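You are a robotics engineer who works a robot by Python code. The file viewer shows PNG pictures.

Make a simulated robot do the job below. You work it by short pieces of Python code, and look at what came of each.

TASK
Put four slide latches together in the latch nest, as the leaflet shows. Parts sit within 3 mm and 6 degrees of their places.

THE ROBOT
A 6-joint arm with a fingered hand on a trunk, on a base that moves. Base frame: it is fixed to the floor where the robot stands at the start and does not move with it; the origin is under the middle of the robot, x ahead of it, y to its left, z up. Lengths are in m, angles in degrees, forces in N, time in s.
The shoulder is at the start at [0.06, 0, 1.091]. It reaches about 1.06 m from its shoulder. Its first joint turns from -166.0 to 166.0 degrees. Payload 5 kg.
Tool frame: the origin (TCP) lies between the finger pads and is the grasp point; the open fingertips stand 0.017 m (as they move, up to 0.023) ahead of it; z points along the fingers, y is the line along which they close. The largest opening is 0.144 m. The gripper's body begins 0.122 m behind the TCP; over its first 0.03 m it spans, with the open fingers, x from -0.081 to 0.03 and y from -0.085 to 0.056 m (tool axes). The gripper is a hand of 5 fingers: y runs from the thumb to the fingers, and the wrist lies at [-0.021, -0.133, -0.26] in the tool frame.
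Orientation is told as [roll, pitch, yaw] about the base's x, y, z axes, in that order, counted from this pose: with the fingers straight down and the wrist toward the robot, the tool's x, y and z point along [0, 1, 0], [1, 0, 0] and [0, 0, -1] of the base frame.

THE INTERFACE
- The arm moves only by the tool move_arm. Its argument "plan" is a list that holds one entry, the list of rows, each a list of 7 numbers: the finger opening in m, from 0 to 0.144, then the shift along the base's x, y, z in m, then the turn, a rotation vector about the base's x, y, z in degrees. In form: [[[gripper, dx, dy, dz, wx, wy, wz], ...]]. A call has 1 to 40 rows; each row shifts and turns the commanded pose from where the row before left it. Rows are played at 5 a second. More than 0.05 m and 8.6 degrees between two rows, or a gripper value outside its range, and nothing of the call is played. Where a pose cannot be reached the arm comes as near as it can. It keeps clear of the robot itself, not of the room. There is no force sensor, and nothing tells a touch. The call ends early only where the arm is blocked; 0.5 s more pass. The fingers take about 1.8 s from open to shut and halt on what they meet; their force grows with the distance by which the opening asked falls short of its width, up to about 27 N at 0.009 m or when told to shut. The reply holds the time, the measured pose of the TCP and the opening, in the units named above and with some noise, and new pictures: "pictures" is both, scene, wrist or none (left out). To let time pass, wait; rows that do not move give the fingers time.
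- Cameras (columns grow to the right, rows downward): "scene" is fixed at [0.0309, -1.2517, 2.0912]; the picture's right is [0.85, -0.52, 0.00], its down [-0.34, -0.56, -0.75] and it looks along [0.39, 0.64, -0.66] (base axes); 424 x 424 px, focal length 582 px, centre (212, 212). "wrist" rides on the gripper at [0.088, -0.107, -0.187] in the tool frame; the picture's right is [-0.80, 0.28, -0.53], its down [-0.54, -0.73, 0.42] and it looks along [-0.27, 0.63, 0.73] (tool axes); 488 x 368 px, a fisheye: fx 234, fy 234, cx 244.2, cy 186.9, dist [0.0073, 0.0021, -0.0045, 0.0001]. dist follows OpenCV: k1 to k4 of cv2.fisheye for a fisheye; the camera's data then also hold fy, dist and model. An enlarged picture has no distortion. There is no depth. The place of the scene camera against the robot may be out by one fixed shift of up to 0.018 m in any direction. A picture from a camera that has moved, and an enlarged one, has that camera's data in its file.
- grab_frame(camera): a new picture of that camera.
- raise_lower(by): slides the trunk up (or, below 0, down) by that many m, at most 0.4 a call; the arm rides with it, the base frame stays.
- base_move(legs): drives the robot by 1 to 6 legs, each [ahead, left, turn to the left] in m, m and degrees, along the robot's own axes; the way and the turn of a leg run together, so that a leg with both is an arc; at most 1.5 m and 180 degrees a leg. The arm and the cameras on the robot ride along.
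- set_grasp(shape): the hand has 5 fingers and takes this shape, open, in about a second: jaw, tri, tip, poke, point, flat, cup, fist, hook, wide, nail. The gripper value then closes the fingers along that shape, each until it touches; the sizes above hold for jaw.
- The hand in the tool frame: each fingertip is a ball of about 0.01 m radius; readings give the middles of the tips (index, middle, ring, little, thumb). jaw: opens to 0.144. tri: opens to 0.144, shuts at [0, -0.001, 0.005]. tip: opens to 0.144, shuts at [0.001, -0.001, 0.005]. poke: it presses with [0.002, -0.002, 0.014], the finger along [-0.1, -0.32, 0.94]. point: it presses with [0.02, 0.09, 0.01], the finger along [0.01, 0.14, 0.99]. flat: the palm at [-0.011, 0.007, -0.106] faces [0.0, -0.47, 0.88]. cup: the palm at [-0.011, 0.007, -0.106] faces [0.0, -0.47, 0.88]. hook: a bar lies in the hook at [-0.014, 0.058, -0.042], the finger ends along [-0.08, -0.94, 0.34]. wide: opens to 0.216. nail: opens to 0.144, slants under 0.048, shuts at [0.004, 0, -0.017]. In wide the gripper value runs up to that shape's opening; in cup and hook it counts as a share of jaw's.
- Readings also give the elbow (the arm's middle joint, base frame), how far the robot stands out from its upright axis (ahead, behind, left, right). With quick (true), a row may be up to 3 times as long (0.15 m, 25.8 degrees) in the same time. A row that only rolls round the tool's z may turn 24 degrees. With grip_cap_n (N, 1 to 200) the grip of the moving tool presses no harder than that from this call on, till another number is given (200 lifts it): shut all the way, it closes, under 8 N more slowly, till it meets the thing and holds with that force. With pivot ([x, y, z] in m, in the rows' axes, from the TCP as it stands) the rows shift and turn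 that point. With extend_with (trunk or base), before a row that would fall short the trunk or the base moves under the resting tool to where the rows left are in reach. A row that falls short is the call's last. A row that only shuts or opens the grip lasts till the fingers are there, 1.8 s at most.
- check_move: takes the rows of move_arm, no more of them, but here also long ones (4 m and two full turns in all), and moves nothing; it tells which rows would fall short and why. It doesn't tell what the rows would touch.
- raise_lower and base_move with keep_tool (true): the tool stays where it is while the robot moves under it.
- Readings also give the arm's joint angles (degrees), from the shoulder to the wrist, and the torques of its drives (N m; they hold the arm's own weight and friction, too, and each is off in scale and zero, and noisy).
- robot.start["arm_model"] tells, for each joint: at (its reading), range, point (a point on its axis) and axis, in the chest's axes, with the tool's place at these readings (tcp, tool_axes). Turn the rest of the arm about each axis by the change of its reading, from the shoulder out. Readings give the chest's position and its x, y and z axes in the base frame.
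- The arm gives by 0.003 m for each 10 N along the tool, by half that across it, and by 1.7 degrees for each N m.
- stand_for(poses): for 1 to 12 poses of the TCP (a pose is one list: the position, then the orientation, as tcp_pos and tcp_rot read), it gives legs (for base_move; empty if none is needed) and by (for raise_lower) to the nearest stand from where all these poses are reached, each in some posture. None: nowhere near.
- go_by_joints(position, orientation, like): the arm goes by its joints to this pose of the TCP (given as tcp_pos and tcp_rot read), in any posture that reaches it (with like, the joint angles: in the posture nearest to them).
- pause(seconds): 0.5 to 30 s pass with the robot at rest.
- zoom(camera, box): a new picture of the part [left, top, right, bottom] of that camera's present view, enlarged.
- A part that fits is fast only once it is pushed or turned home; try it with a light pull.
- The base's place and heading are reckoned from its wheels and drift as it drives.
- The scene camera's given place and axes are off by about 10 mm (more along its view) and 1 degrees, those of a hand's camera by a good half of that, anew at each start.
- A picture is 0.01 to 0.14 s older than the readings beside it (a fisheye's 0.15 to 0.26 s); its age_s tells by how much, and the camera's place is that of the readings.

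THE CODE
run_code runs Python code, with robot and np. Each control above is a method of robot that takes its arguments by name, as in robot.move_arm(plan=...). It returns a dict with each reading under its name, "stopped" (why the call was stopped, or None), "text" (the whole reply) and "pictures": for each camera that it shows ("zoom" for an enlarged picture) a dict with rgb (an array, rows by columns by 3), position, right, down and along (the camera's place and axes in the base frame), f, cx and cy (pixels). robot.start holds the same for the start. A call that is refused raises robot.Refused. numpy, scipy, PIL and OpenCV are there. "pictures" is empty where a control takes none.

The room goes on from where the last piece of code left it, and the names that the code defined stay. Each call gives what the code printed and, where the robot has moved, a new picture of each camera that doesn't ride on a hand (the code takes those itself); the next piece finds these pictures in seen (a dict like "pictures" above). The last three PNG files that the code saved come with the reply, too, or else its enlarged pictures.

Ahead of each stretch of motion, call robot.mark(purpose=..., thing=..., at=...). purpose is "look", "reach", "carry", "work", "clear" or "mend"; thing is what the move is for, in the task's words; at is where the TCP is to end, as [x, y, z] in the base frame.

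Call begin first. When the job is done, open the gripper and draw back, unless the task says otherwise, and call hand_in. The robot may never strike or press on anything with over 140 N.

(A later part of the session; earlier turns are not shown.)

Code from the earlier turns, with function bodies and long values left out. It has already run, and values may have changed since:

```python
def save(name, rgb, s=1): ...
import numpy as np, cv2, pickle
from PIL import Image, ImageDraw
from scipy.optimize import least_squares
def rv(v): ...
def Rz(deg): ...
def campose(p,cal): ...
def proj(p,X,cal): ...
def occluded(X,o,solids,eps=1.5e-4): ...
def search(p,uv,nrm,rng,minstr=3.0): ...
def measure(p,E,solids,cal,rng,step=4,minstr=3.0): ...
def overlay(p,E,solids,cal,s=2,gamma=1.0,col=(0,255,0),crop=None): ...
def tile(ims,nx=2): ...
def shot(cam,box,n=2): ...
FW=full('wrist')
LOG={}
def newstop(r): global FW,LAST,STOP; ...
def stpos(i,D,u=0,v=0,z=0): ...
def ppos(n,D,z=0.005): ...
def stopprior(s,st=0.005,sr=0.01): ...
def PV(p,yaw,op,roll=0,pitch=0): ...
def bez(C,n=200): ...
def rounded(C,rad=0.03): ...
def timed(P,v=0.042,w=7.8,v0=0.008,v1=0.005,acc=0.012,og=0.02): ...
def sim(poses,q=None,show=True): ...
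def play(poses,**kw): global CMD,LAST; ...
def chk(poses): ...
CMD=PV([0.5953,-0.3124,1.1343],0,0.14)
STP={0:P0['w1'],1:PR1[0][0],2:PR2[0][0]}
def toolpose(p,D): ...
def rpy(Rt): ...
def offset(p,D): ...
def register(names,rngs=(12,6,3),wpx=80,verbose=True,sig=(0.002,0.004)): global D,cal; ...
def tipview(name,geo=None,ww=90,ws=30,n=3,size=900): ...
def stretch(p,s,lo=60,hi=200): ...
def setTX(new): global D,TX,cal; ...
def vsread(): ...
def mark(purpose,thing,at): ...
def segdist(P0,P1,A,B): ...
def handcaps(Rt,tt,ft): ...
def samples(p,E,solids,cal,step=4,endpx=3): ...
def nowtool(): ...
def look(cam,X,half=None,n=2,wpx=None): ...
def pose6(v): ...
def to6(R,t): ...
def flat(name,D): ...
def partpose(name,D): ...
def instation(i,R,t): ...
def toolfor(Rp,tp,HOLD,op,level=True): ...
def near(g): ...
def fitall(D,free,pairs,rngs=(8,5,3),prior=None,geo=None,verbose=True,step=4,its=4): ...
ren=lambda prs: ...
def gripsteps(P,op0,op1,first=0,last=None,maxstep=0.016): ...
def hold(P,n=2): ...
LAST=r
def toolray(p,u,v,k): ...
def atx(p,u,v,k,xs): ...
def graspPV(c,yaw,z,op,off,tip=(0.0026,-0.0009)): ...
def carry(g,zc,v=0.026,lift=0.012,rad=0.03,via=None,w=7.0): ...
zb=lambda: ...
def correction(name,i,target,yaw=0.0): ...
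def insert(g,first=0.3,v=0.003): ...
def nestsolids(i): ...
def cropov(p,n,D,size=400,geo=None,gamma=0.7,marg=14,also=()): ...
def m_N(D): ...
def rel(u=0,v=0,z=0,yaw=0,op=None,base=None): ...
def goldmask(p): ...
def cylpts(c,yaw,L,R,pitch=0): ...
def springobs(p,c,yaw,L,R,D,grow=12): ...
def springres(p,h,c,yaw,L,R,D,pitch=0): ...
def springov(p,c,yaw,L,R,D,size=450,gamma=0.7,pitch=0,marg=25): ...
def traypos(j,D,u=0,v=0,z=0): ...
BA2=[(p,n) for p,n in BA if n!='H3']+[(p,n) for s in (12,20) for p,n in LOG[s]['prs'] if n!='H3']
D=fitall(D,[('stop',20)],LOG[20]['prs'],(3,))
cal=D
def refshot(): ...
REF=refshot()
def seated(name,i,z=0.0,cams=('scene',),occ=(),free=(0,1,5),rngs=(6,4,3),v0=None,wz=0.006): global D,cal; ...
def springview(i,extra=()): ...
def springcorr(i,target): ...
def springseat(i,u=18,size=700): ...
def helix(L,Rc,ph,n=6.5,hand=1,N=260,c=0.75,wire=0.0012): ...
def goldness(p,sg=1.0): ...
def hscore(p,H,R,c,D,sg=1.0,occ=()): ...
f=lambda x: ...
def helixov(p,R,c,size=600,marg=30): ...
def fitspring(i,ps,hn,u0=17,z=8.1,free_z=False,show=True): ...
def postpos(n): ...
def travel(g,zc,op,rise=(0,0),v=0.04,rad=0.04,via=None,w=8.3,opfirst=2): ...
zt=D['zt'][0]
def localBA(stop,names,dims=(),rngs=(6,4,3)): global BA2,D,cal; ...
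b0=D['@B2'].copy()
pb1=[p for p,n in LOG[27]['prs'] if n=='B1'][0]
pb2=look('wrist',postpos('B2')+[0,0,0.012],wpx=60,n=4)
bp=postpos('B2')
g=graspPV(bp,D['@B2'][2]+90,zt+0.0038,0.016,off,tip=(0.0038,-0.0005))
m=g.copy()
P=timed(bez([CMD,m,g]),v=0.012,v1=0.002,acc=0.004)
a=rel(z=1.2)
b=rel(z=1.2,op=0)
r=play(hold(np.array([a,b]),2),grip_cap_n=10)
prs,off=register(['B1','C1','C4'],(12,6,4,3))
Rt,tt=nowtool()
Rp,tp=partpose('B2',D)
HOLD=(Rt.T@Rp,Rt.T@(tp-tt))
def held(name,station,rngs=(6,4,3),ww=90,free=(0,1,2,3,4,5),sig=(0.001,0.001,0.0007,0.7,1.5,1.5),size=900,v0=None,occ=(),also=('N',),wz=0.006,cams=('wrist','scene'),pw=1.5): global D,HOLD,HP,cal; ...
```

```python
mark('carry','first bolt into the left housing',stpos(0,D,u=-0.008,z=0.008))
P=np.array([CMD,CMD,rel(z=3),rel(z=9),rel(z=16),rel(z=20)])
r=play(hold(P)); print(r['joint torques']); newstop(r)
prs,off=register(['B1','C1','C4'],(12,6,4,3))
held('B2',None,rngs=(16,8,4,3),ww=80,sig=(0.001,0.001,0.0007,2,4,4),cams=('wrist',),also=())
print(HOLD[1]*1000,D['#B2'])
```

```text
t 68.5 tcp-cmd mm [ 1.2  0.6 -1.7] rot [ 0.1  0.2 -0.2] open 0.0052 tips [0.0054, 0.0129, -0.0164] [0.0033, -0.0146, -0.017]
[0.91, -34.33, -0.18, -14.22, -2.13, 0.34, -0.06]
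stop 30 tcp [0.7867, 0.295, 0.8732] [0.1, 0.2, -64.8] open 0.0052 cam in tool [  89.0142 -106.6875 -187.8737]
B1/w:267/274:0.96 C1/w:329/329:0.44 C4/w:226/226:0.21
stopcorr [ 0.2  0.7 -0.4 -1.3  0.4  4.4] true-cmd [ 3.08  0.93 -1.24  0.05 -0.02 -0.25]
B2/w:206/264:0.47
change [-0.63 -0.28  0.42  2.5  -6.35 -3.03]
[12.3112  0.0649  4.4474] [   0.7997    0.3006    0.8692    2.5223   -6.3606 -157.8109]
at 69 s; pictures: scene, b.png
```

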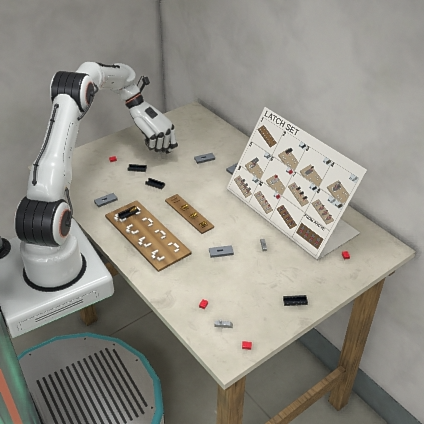

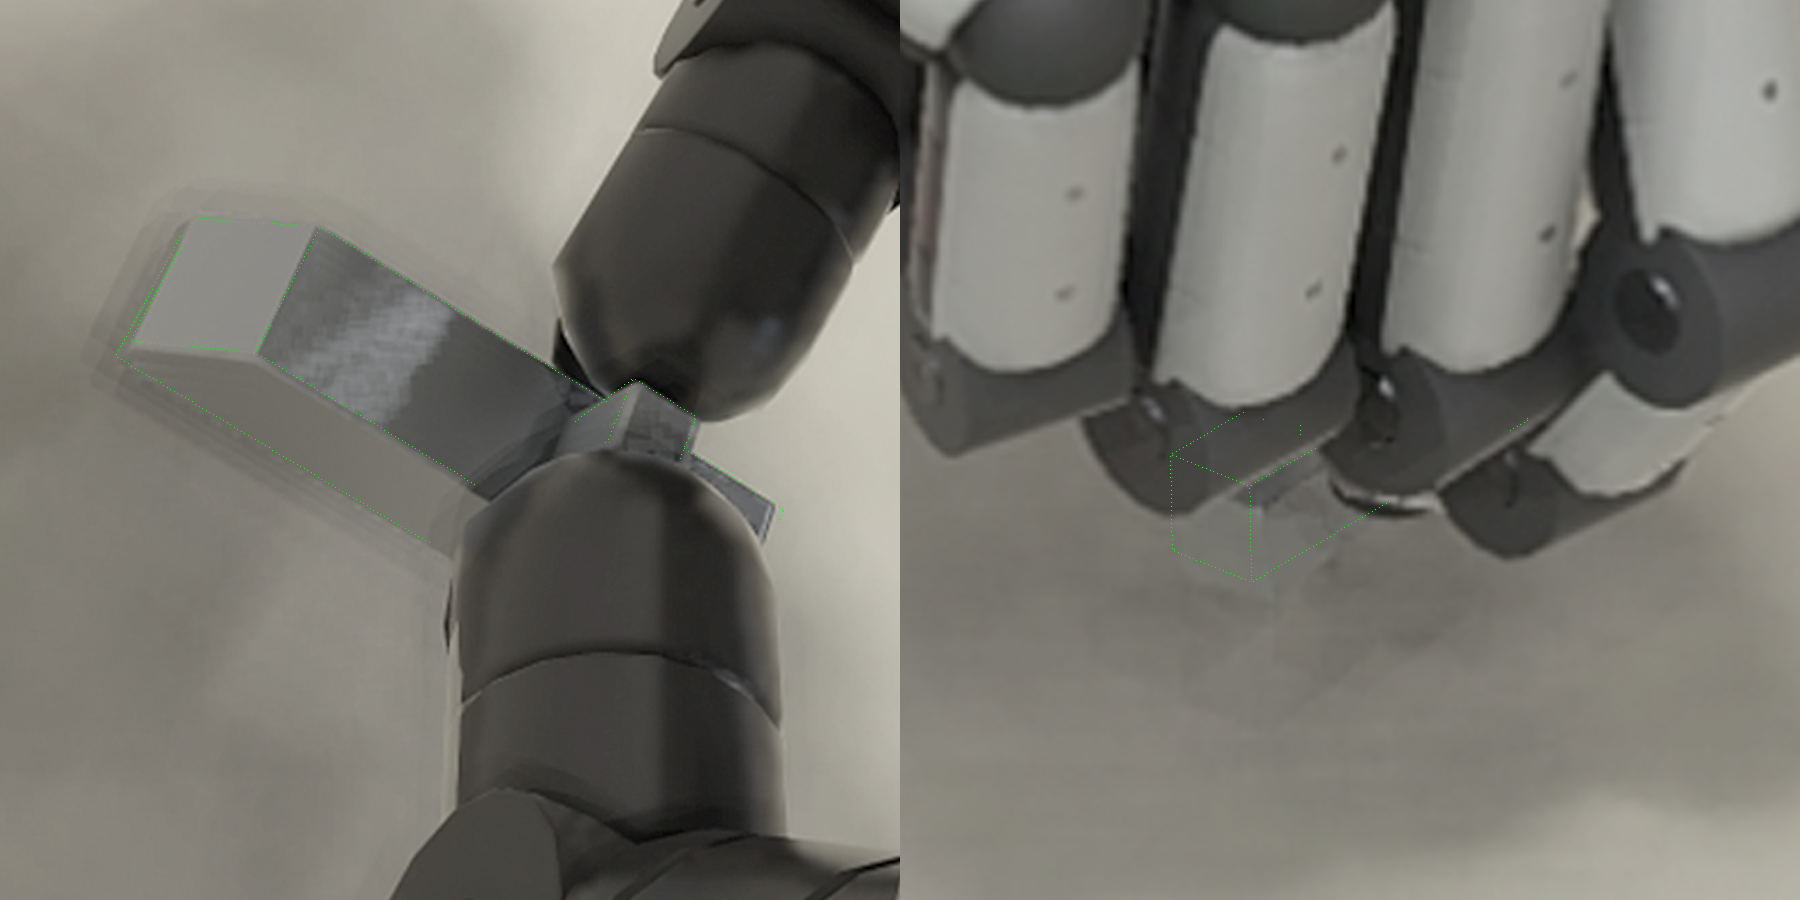

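```python
Rt,tt=nowtool(); Rt9,tt9=toolpose(STP[29],D)
HOLD=(Rt9.T@Rz(-154.78),np.array([0.0129989,0.0000806,0.0048725]))
held('B2',None,rngs=(6,4,3),ww=80,free=(0,1,5),sig=(0.001,0.001,0.0007,2,4,4),cams=('wrist',),also=())
lib7=r'''
RBOX=[186,186,276,276]
def setref(name):
    global REF
    p=shot('wrist',RBOX,4); p['caps']=handcaps(*nowtool(),LAST['fingertips'])[0]
    E,S=flat(name,D); m=measure(p,E,S,D,3,step=3); Rt,tt=nowtool(); Rp,tp=partpose(name,D)
    REF=dict(p=p,m=m,hold=(Rt.T@Rp,Rt.T@(tp-tt)),name=name,r0=None)
    X=E[m['ii'],0]*(1-m['tt'][:,None])+E[m['ii'],1]*m['tt'][:,None]
    REF['X']=(X-tp)@Rp; REF['uv']=proj(p,X,D); REF['tips']=(Rt.T@Rp).T@(np.mean(np.array(LAST['fingertips'])[[0,4]],0)-Rt.T@(tp-tt))
def track(sig=(0.7,0.7,0.4,1.0,1.0,1.5),rngs=(10,5,3,2),occ=()):
    """change of the held part against the reference picture; turns are about the pinch point"""
    global HOLD,D,cal,CUR
    m=REF['m']; p=shot('wrist',RBOX,4); CUR=p; R0,t0=REF['hold']; Rt,tt=nowtool(); c=REF['tips']
    def pose(x):
        R=R0@rv(np.radians(x[3:])); return R,t0+R0@(c+x[:3]/1000)-R@c
    def pts(x):
        R,t=pose(x); return (REF['X']@R.T+t)@Rt.T+tt
    def shift(x): return np.sum((proj(p,pts(x),D)-REF['uv'])*m['n'],1)
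    x=np.zeros(6); vis=~occluded(pts(x),campose(p,D)[1],list(occ)) if len(occ) else True
    for rng in rngs:
        s=shift(x); o,st,ok=search(p,m['q']+s[:,None]*m['n'],m['n'],rng); d=s+o; w=ok*vis*np.minimum(m['w'],np.clip(st/12,0.3,1))
        so=least_squares(lambda x:np.r_[np.sign(w*(shift(x)-d))*np.sqrt(np.log1p((w*(shift(x)-d)/(0.2*rng))**2))*0.2*rng,1.5*x/np.array(sig)],x); x=so.x
    r=(shift(x)-d)[w>0]; HOLD=pose(x); D['#'+REF['name']]=to6(Rt@HOLD[0],tt+Rt@HOLD[1]); cal=D
    print('slip (mm,deg, part axes)',np.round(x,2),'n',(w>0).sum(),'/',len(w),'med',np.round(np.median(np.abs(r)),2),'raw med',np.round(np.median(np.abs(d[w>0])),2))
    return x
def showheld(name,station=None,occ=(),size=900,wz=0.006,ww=90,also=('N',)):
    global HP
    Rp,tp=partpose(name,D); c=tp+[0,0,wz]
    HP=[look('wrist',c,wpx=ww,n=3),look('scene',c,wpx=70,n=4)]
    for p in HP: p['occ']=(nestsolids(station) if station is not None else [])+[s for o in occ for s in flat(o,D)[1]]
    if station is not None: print('in station',np.round(instation(station,Rp,tp),2))
    save('b.png',tile([cropov(p,name,D,size,gamma=0.7,marg=50,also=tuple(also)+tuple(occ)) for p in HP],2))
'''
open('lib7.py','w').write(lib7); exec(lib7)
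setref('B2'); track()
```

```text
B2/w:179/262:0.60
change [0.25 0.25 0.   0.   0.   0.98]
slip (mm,deg, part axes) [-0.   -0.    0.    0.01 -0.    0.01] n 154 / 154 med 0.01 raw med 0.01
at 69 s; pictures: b.png
```

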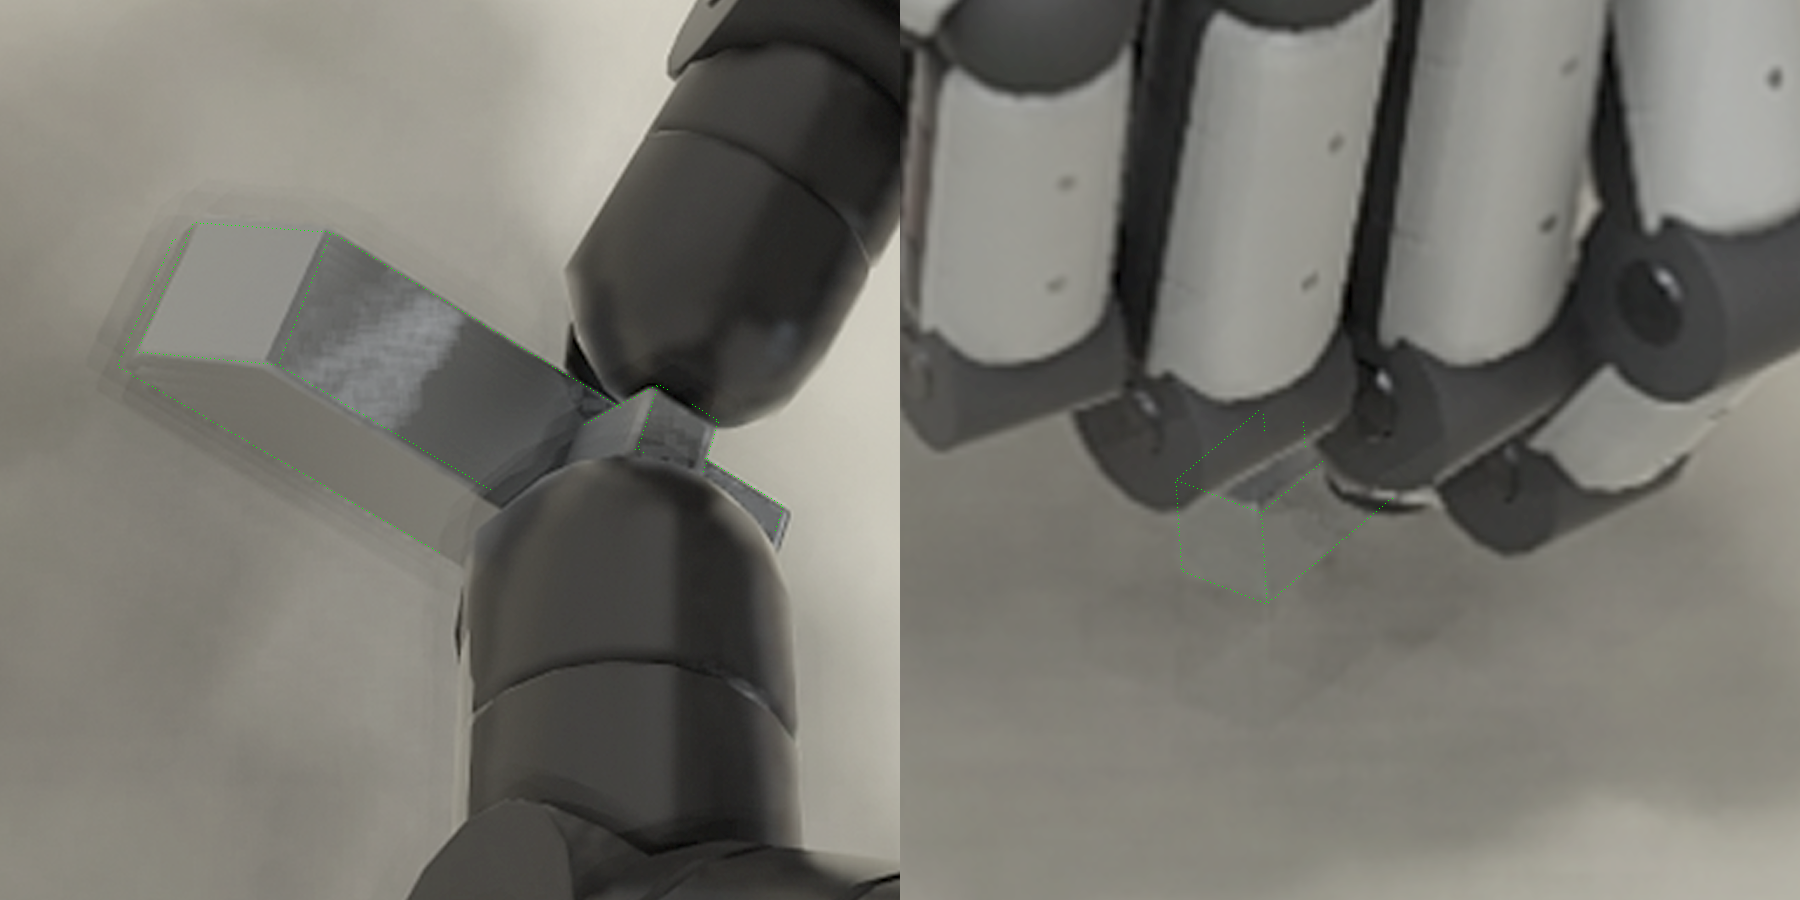

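```python
def onest(i):   # the arm's usual offset at the nest with the hand across the latch
    return np.array([0.0014,0.0007,-0.0005,0,0,-0.45,0])
def slowjoints(P,lim=11):
    """insert rows where a joint would step more than lim degrees"""
    Q,e=sim(P,show=False); st=np.abs(np.diff(Q,axis=0)).max(1); cost=np.maximum(1,st/lim)
    cost=np.maximum(cost,np.convolve(np.r_[cost[0],cost,cost[-1]],[.25,.5,.25],'valid'))
    t=np.r_[0,np.cumsum(cost)]; n=int(np.ceil(t[-1]-1e-6)); A=np.r_[[CMD],P]; tk=np.arange(1,n+1)*t[-1]/n
    out=np.array([np.interp(tk,t,A[:,j]) for j in range(7)]).T; out[:,6]=P[np.clip(np.searchsorted(t,tk-1e-9)-1,0,len(P)-1),6]
    return out
Rh,th=partpose('H3',D); eh=instation(0,Rh,th); print(eh)
g=toolfor(Rz(D['@N'][2]),stpos(0,D,u=-0.0163,z=0.019),HOLD,0)-onest(0); print(g)
a=CMD.copy(); a[2]=0.915; a[5]+=8; m=PV([0.74,0.25,0.97],30,0); b=g.copy(); b[2]+=0.02; b[5]-=3
P=timed(rounded([CMD,a,m,b,g],0.08),v=0.026,w=7.5,v0=0.004,v1=0.003,acc=0.006); sim(P); P=slowjoints(P); sim(P); print(np.round(P[:,[0,1,2,5]],3).T); c=chk(P)
```

```text
[ 0.3525  0.2037  0.      0.      0.     -0.4202]
[ 0.547   0.0639  0.8848  0.      0.     95.4693  0.    ]
rows 29 ikerr 0.0 max step [ 3.  4.  5. 23.  7. 30.] end q [  -4.    0.  142.   34.   60. -145.] min [ -48.   -4.   70.  -64.   18. -145.] max [ -4.  48. 142.  46.  95.  96.]
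rows 36 ikerr 0.0 max step [ 3.  4.  5.  9.  7. 11.] end q [  -4.    0.  142.   34.   60. -145.] min [ -48.   -4.   70.  -64.   18. -145.] max [ -4.  48. 142.  46.  95.  96.]
[[  0.785   0.785   0.785   0.782   0.779   0.775   0.771   0.767   0.764   0.76    0.756   0.752   0.747   0.742   0.737   0.732   0.727   0.722
    0.717   0.711   0.704   0.697   0.689   0.679   0.667   0.653   0.637   0.62    0.602   0.586   0.572   0.561   0.552   0.547   0.547   0.547]
 [  0.294   0.294   0.294   0.291   0.288   0.284   0.281   0.277   0.273   0.269   0.266   0.262   0.257   0.252   0.247   0.242   0.237   0.232
    0.227   0.222   0.216   0.209   0.201   0.191   0.18    0.166   0.151   0.134   0.117   0.101   0.088   0.077   0.069   0.064   0.064   0.064]
 [  0.88    0.89    0.904   0.914   0.921   0.927   0.932   0.937   0.941   0.946   0.951   0.955   0.958   0.96    0.961   0.961   0.961   0.96
    0.959   0.959   0.957   0.955   0.953   0.949   0.945   0.941   0.935   0.929   0.923   0.918   0.912   0.907   0.901   0.895   0.888   0.885]
 [-63.582 -61.485 -57.357 -51.118 -43.932 -36.684 -29.436 -22.187 -14.939  -7.691  -0.443   6.706  13.098  18.312  22.859  26.165  29.437  32.278
   34.954  37.63   40.467  43.31   46.357  49.64   53.547  58.058  63.291  68.912  74.567  79.894  84.514  88.423  91.622  93.977  94.972  95.469]]
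every row is in reach
fingertips at the last pose, as now bent (base frame): [[0.542, 0.077, 0.899], [0.561, 0.063, 0.966], [0.584, 0.062, 0.976], [0.601, 0.062, 0.983], [0.547, 0.05, 0.901]]
at 69 s; pictures: scene
```

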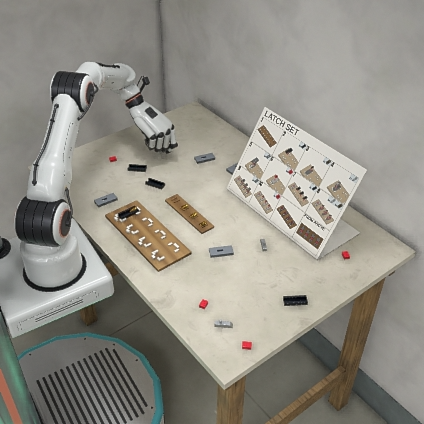

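```python
r=play(hold(P)); print(r['joint torques'],r['joint angles']); newstop(r)
prs,off=register([('N',1),('N',2),'T','C2'],(16,8,4,3))
track(); showheld('B2',0,occ=('H3',),ww=80)
```

```text
t 76.8 tcp-cmd mm [ 1.3  1.8 -1.3] rot [ 0.   0.3 -0.4] open 0.0 tips [0.0055, 0.0071, -0.0165] [0.0036, -0.0087, -0.0187]
[0.69, -13.81, -0.07, -11.62, 1.42, 1.65, -0.02] [-4.7, 0.4, 0.0, 142.0, 34.4, 59.5, -144.0]
stop 31 tcp [0.5483, 0.0657, 0.8835] [0.0, 0.3, 95.1] open 0.0 cam in tool [  87.0017 -107.3691 -187.2404]
N/w:681/682:0.38 N/w:790/792:0.31 T/w:464/464:0.23 C2/w:310/311:0.17
stopcorr [ 0.5 -0.4  0.3 -1.4  1.4  1.4] true-cmd [ 1.87  1.27 -1.37  0.09  0.26 -0.35]
slip (mm,deg, part axes) [ 0.53  0.97  0.23  0.3   0.18 -1.4 ] n 65 / 154 med 1.1 raw med 7.77
in station [-15.29   1.78  18.41   0.05   0.21  -1.31]
at 77 s; pictures: scene, b.png
```

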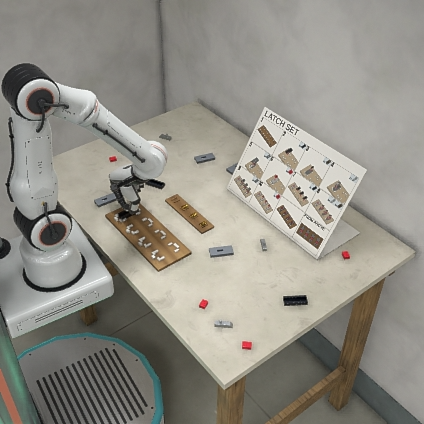

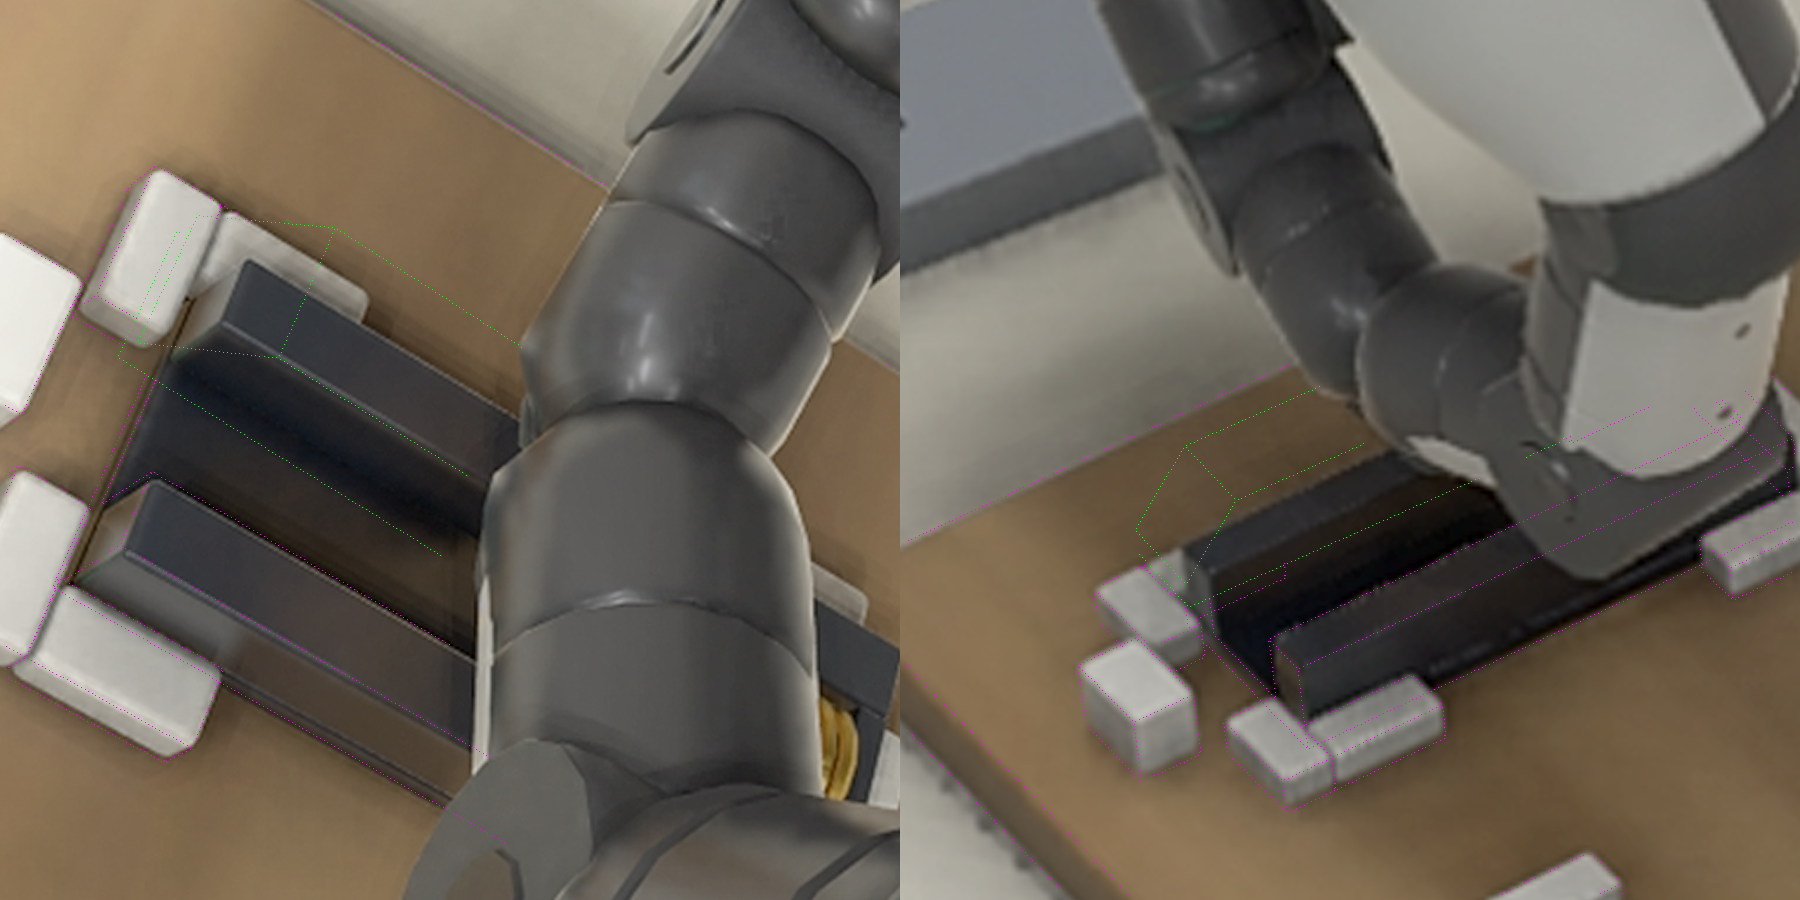

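```python
del D['#B2']
pa=shot('scene',[120,120,210,210],3); pb=shot('scene',[140,130,200,190],3)
save('a.png',tile([overlay(pa,None,[],D,2,0.7),overlay(pb,None,[],D,2,0.7)],2)); save('b.png',FW['rgb'],2)
print(LAST['text'])
```

```text
time_s: 76.8
tcp_pos: [0.5483, 0.0657, 0.8835]
tcp_rot: [0.0, 0.3, 95.1]
opening: 0.0
shape: nail
fingertips: [[0.0055, 0.0071, -0.0165], [-0.0126, -0.0032, -0.0841], [-0.035, -0.0058, -0.0932], [-0.0518, -0.0077, -0.1003], [0.0036, -0.0087, -0.0187]]
joint angles: [-4.7, 0.4, 0.0, 142.0, 34.4, 59.5, -144.0]
joint torques: [0.69, -13.81, -0.07, -11.62, 1.42, 1.65, -0.02]
elbow: [0.2986, -0.0866, 1.4419]
joints allow a turn about the tool's z of: [10.0, -50.0]
trunk travel left (down, up): [-0.5, 0.09]
robot x, y, heading: [0.1999, -0.0933, -0.3]
stands out: [0.45, 0.319, 0.319, 0.319]
chest position: [0.1996, -0.0882, 1.0904]
chest axes: [[1.0, -0.0034, -0.0004], [0.0034, 1.0, -0.0006], [0.0004, 0.0006, 1.0]]
at 77 s; pictures: a.png, b.png
```

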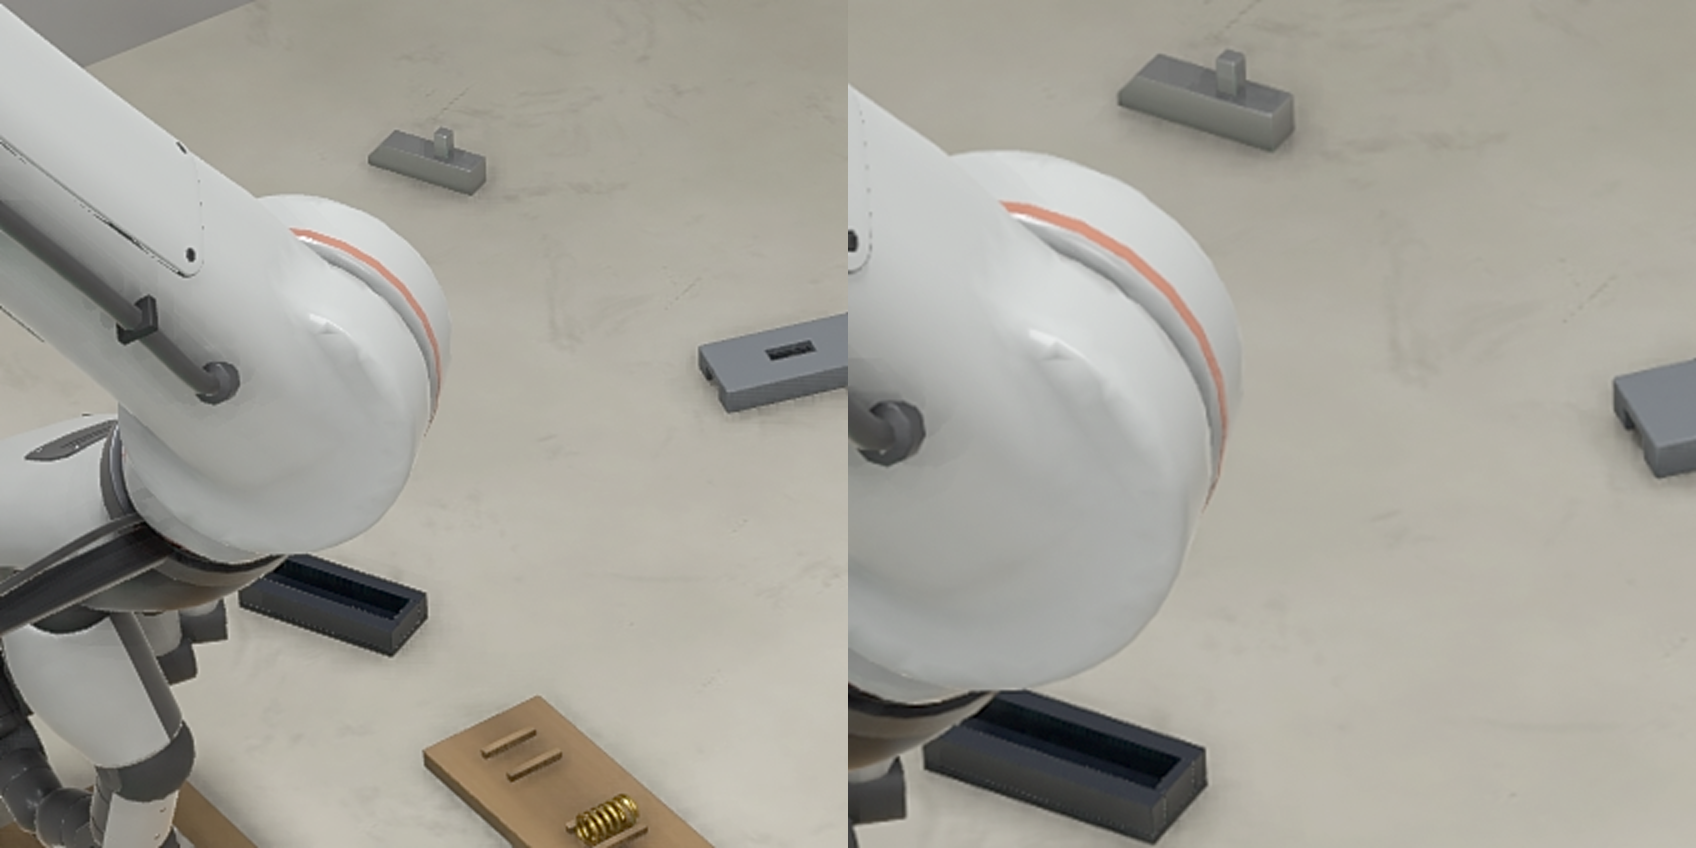

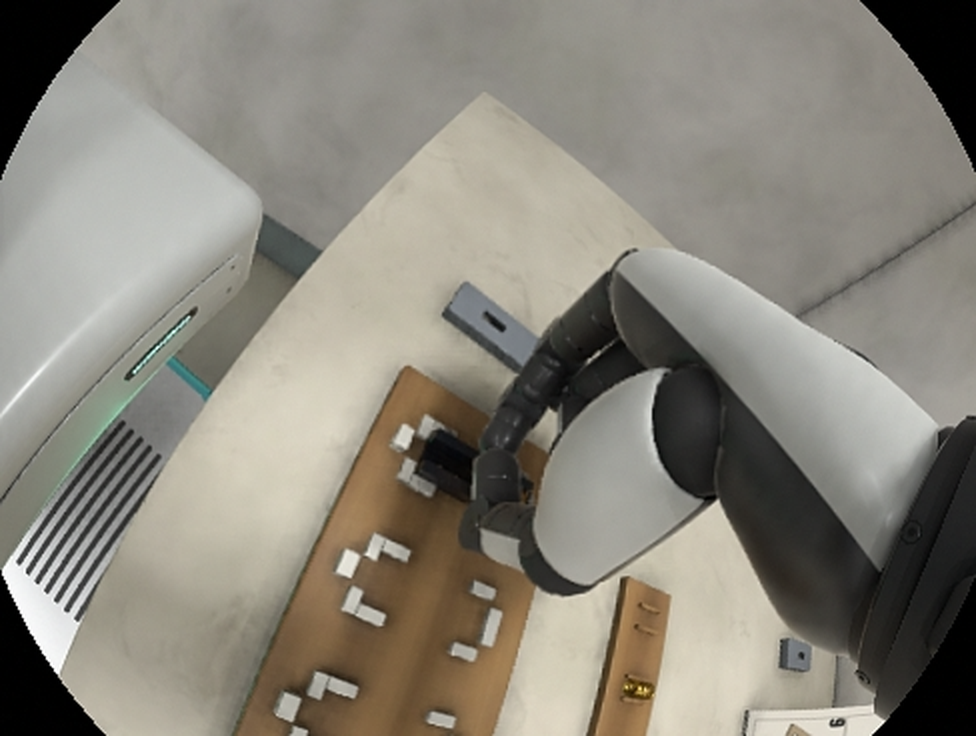

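```python
import os,glob,json
fs=sorted(glob.glob('*_zoom.png'),key=lambda s:int(s.split('_')[0])); print(len(fs),fs[-3:]); im=Image.open(fs[-10]); print(im.info)
```

```text
0 []
Traceback (most recent call last):
  File "code79", line 3, in <module>
    fs=sorted(glob.glob('*_zoom.png'),key=lambda s:int(s.split('_')[0])); print(len(fs),fs[-3:]); im=Image.open(fs[-10]); print(im.info)
                                                                                                                ~~^^^^^
IndexError: list index out of range
at 77 s; pictures: none, as the robot has not moved
```

```python
print(os.getcwd(),os.listdir('.')[:30])
for s in (15,16,17,19,29,30): print(s,[(n,round(p['f']),round(p['cx']),round(p['cy'])) for p,n in LOG[s]['prs']])
```

```text
/workdir/runs/start0 ['now.json', '.link', 'lib3.py', 'leaf.png', '.new', 'a.png', 'lib4.py', '.mark', 'c.png', 'w.png', '.shown', 'lib6.py', 'lib.py', 'lib2.py', 'printed.txt', 'lib5.py', 'lib7.py', 'pics', 'b.png']
15 [('N', 1326, 441, 493), ('N', 1120, 502, 731), ('T', 1156, 46, 722)]
16 [('N', 1340, 276, -35), ('N', 1052, 397, -330), ('N', 829, 501, -382), ('T', 779, -87, -361), ('C2', 1367, 202, 446)]
17 [('N', 1344, 270, -29), ('N', 1052, 397, -330), ('N', 827, 505, -381), ('T', 774, -95, -360), ('C2', 1363, 189, 452)]
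19 [('N', 1054, 382, -336), ('N', 834, 494, -385), ('T', 765, -105, -356), ('C2', 1363, 177, 452)]
29 [('B1', 917, 868, 47), ('C1', 1237, 358, 668), ('C4', 1081, 245, 841)]
30 [('B1', 904, 863, 20), ('C1', 1261, 394, 622), ('C4', 1113, 279, 810)]
at 77 s; pictures: none, as the robot has not moved
```

```python
fs=sorted(glob.glob('pics/*'),key=lambda s:int(os.path.basename(s).split('_')[0])); print(len(fs),fs[:2],fs[-3:]); print(Image.open(fs[-10]).info)
```

```text
1986 ['pics/000_scene.png', 'pics/000_wrist.json'] ['pics/1161_zoom.png', 'pics/1162_zoom.json', 'pics/1162_zoom.png']
{}
at 77 s; pictures: none, as the robot has not moved
```

```python
print(open('pics/1162_zoom.json').read()[:600])
meta={f:json.load(open(f)) for f in glob.glob('pics/*_zoom.json')}
def atstop(s):
    out=[]
    for f,m in meta.items():
        if np.abs(np.array(m['position'])-LOG[s]['cam'][0]).max()<1e-5: out.append((int(os.path.basename(f).split('_')[0]),f,m))
    return sorted(out,key=lambda a:a[0])
def common(s,f=2000,c=(0.0,0.20),size=760):
    best=None
    for i,fn,m in atstop(s):
        u,v=m['cx']+m['f']*c[0],m['cy']+m['f']*c[1]
        sc=np.hypot(u-244,v-244)+abs(m['f']-1350)*0.1
        if best is None or sc<best[0]: best=(sc,fn,m)
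    _,fn,m=best; im=np.array(Image.open(fn.replace('.json','.png')).convert('RGB')); k=f/m['f']
    M=np.array([[k,0,size/2-k*(m['cx']+m['f']*c[0])+(k-1)/2],[0,k,size/2-k*(m['cy']+m['f']*c[1])+(k-1)/2]])
    return cv2.warpAffine(im,M,(size,size),flags=cv2.INTER_CUBIC)
def anag(a,b):
    ga=(255*(cv2.cvtColor(a,cv2.COLOR_RGB2GRAY)/255.)**0.55).astype(np.uint8); gb=(255*(cv2.cvtColor(b,cv2.COLOR_RGB2GRAY)/255.)**0.55).astype(np.uint8); return np.dstack([ga,gb,gb])
save('a.png',tile([anag(common(29,2600,(-0.03,0.2)),common(30,2600,(-0.03,0.2))),anag(common(15,2200,(-0.03,0.18)),common(16,2200,(-0.03,0.18))),anag(common(8,2200,(-0.05,0.2)),common(9,2200,(-0.05,0.2))),anag(common(22,2800,(0,0.2)),common(23,2800,(0,0.2)))],2))
```

```text
{"position": [0.0309, -1.2517, 2.0912], "right": [0.8535, -0.5211, 0.0], "down": [-0.3434, -0.5625, -0.7522], "along": [0.3919, 0.642, -0.659], "f": 4116.1, "cx": 508.8, "cy": 579.5, "age_s": 0.088}
at 77 s; pictures: a.png
```

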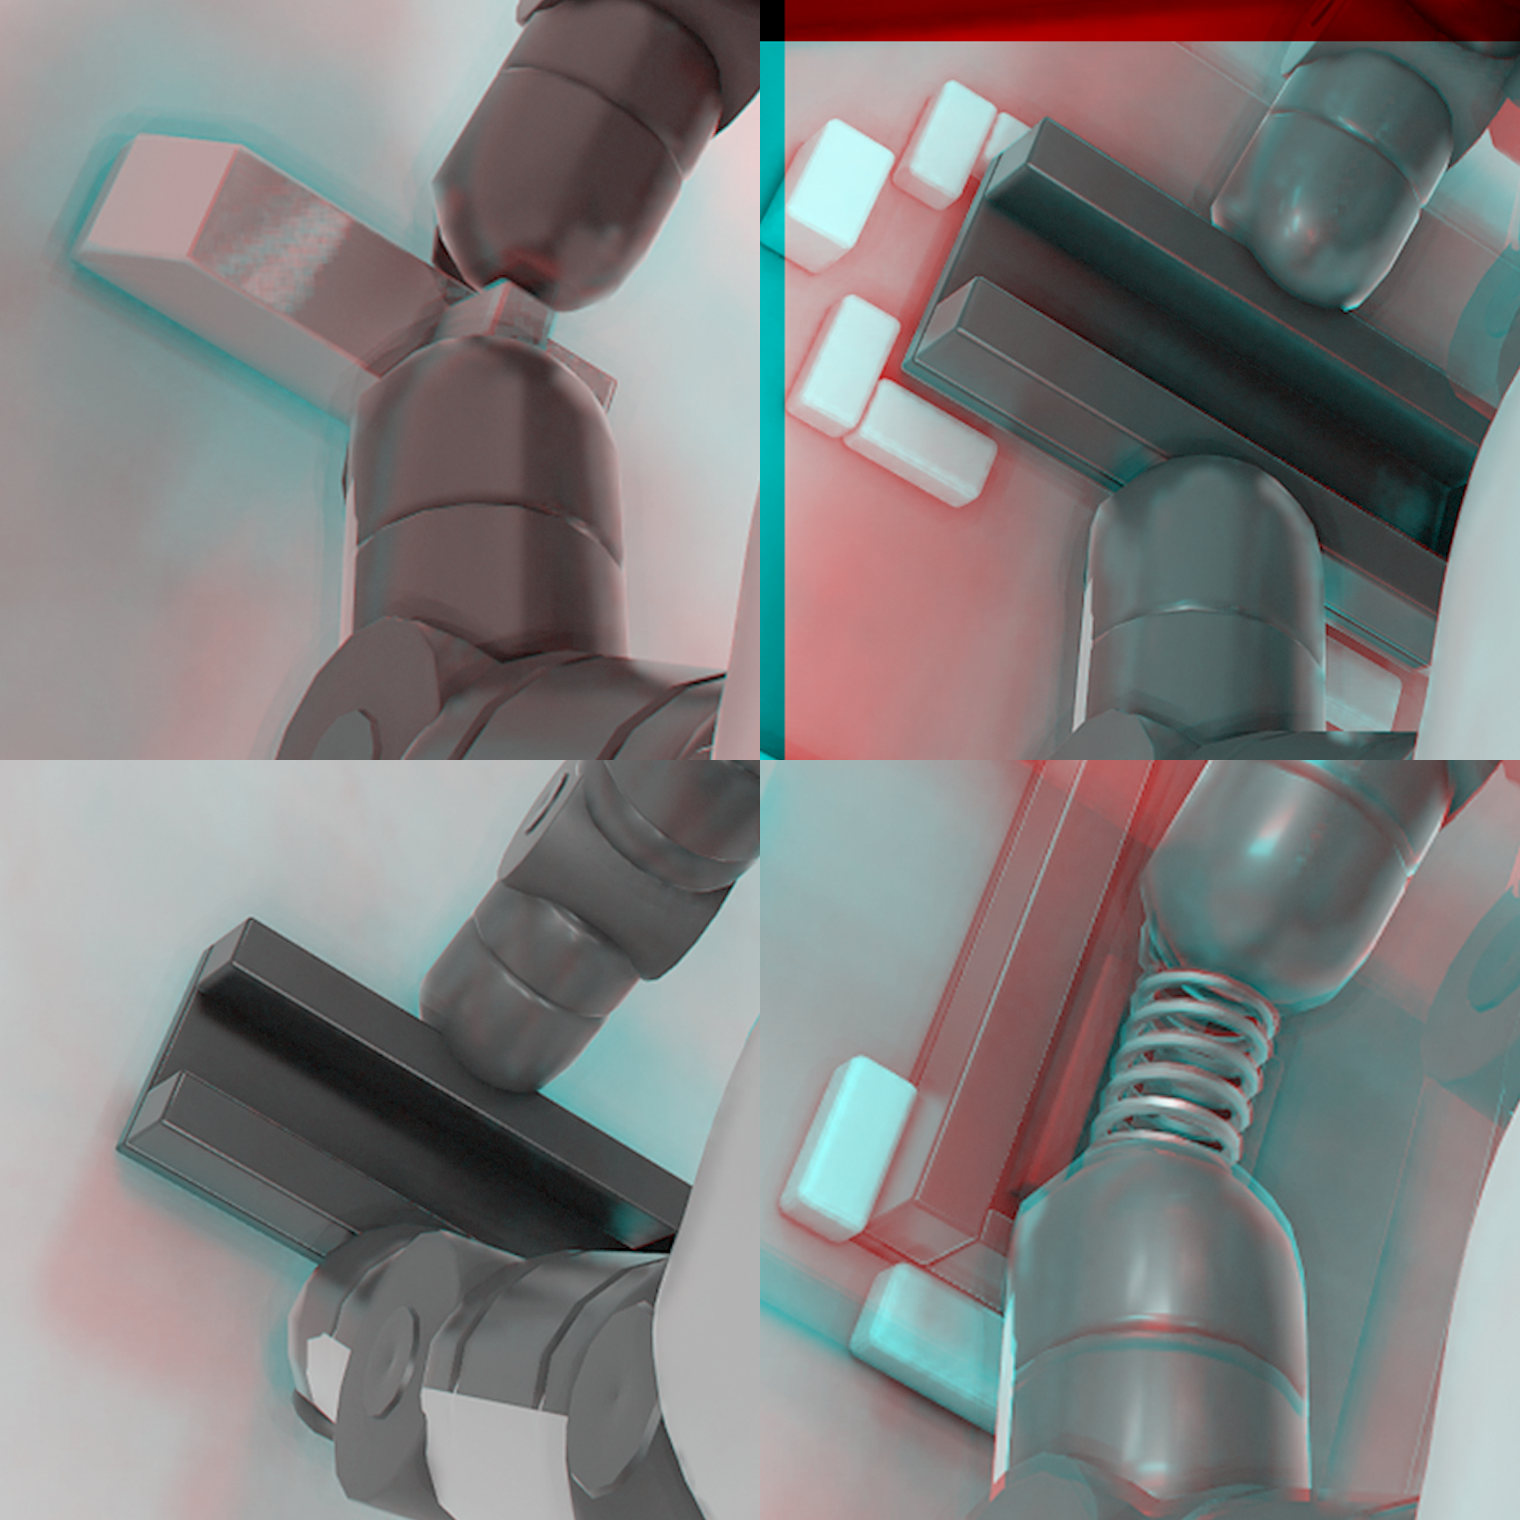

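```python
import glob,os
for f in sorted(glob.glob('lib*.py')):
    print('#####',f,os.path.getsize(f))
import inspect
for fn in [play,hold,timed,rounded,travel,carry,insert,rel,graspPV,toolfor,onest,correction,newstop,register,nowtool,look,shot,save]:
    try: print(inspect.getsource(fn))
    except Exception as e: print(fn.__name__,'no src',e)
r=robot.grab_frame(camera='scene')
save('s.png',r['pictures']['scene']['rgb'])
```

```text
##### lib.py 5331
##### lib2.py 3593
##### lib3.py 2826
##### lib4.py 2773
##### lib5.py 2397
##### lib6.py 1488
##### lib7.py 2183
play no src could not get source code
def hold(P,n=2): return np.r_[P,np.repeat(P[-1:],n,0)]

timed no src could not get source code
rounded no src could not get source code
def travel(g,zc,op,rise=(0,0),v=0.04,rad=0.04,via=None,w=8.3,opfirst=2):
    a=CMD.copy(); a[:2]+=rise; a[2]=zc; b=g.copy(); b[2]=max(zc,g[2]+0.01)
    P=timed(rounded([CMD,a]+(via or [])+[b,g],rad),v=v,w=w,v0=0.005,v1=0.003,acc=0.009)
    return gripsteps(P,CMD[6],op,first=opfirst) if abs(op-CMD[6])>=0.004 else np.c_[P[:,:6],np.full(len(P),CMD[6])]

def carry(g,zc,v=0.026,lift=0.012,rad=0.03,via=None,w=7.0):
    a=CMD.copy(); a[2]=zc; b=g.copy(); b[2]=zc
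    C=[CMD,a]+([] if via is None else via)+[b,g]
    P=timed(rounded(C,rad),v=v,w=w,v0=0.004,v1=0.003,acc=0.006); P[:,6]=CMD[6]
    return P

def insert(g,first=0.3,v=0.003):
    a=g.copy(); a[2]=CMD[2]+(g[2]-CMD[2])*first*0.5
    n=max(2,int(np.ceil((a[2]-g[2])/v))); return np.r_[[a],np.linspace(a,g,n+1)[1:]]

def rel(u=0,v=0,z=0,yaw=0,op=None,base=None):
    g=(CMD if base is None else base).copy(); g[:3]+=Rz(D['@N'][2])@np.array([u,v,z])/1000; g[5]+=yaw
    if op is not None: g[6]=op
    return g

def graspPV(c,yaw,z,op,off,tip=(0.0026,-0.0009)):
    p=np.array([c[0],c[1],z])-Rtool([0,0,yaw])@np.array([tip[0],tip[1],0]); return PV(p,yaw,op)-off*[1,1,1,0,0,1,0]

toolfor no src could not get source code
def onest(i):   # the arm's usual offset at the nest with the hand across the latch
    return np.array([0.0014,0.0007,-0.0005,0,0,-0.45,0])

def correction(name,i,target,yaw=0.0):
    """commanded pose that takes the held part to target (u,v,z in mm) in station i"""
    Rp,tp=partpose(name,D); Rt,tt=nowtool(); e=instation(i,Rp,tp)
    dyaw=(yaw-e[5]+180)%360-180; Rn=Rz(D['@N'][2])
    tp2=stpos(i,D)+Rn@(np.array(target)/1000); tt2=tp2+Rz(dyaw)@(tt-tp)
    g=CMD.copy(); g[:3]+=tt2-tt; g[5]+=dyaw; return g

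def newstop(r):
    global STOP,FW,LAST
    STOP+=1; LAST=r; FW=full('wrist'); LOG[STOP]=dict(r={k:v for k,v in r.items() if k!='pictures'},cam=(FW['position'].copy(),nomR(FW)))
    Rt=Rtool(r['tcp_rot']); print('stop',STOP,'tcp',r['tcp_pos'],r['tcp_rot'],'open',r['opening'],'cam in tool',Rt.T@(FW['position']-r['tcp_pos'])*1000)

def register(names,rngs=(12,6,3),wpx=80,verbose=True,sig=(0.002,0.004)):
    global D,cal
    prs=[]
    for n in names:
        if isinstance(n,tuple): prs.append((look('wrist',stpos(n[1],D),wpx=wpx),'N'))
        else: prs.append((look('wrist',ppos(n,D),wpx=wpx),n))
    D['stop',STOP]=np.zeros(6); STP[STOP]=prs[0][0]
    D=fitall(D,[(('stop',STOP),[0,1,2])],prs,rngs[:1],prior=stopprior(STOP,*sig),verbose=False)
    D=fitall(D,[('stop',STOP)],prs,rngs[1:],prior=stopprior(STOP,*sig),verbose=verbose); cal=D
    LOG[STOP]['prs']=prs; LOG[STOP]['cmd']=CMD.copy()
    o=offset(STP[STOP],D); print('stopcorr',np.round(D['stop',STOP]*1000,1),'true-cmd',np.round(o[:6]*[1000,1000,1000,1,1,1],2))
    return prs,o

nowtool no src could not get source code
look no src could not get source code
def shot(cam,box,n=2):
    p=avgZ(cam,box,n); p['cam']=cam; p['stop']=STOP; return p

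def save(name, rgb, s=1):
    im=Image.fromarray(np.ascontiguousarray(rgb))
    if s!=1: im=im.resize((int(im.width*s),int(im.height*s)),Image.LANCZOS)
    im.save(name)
at 77 s; pictures: s.png
```

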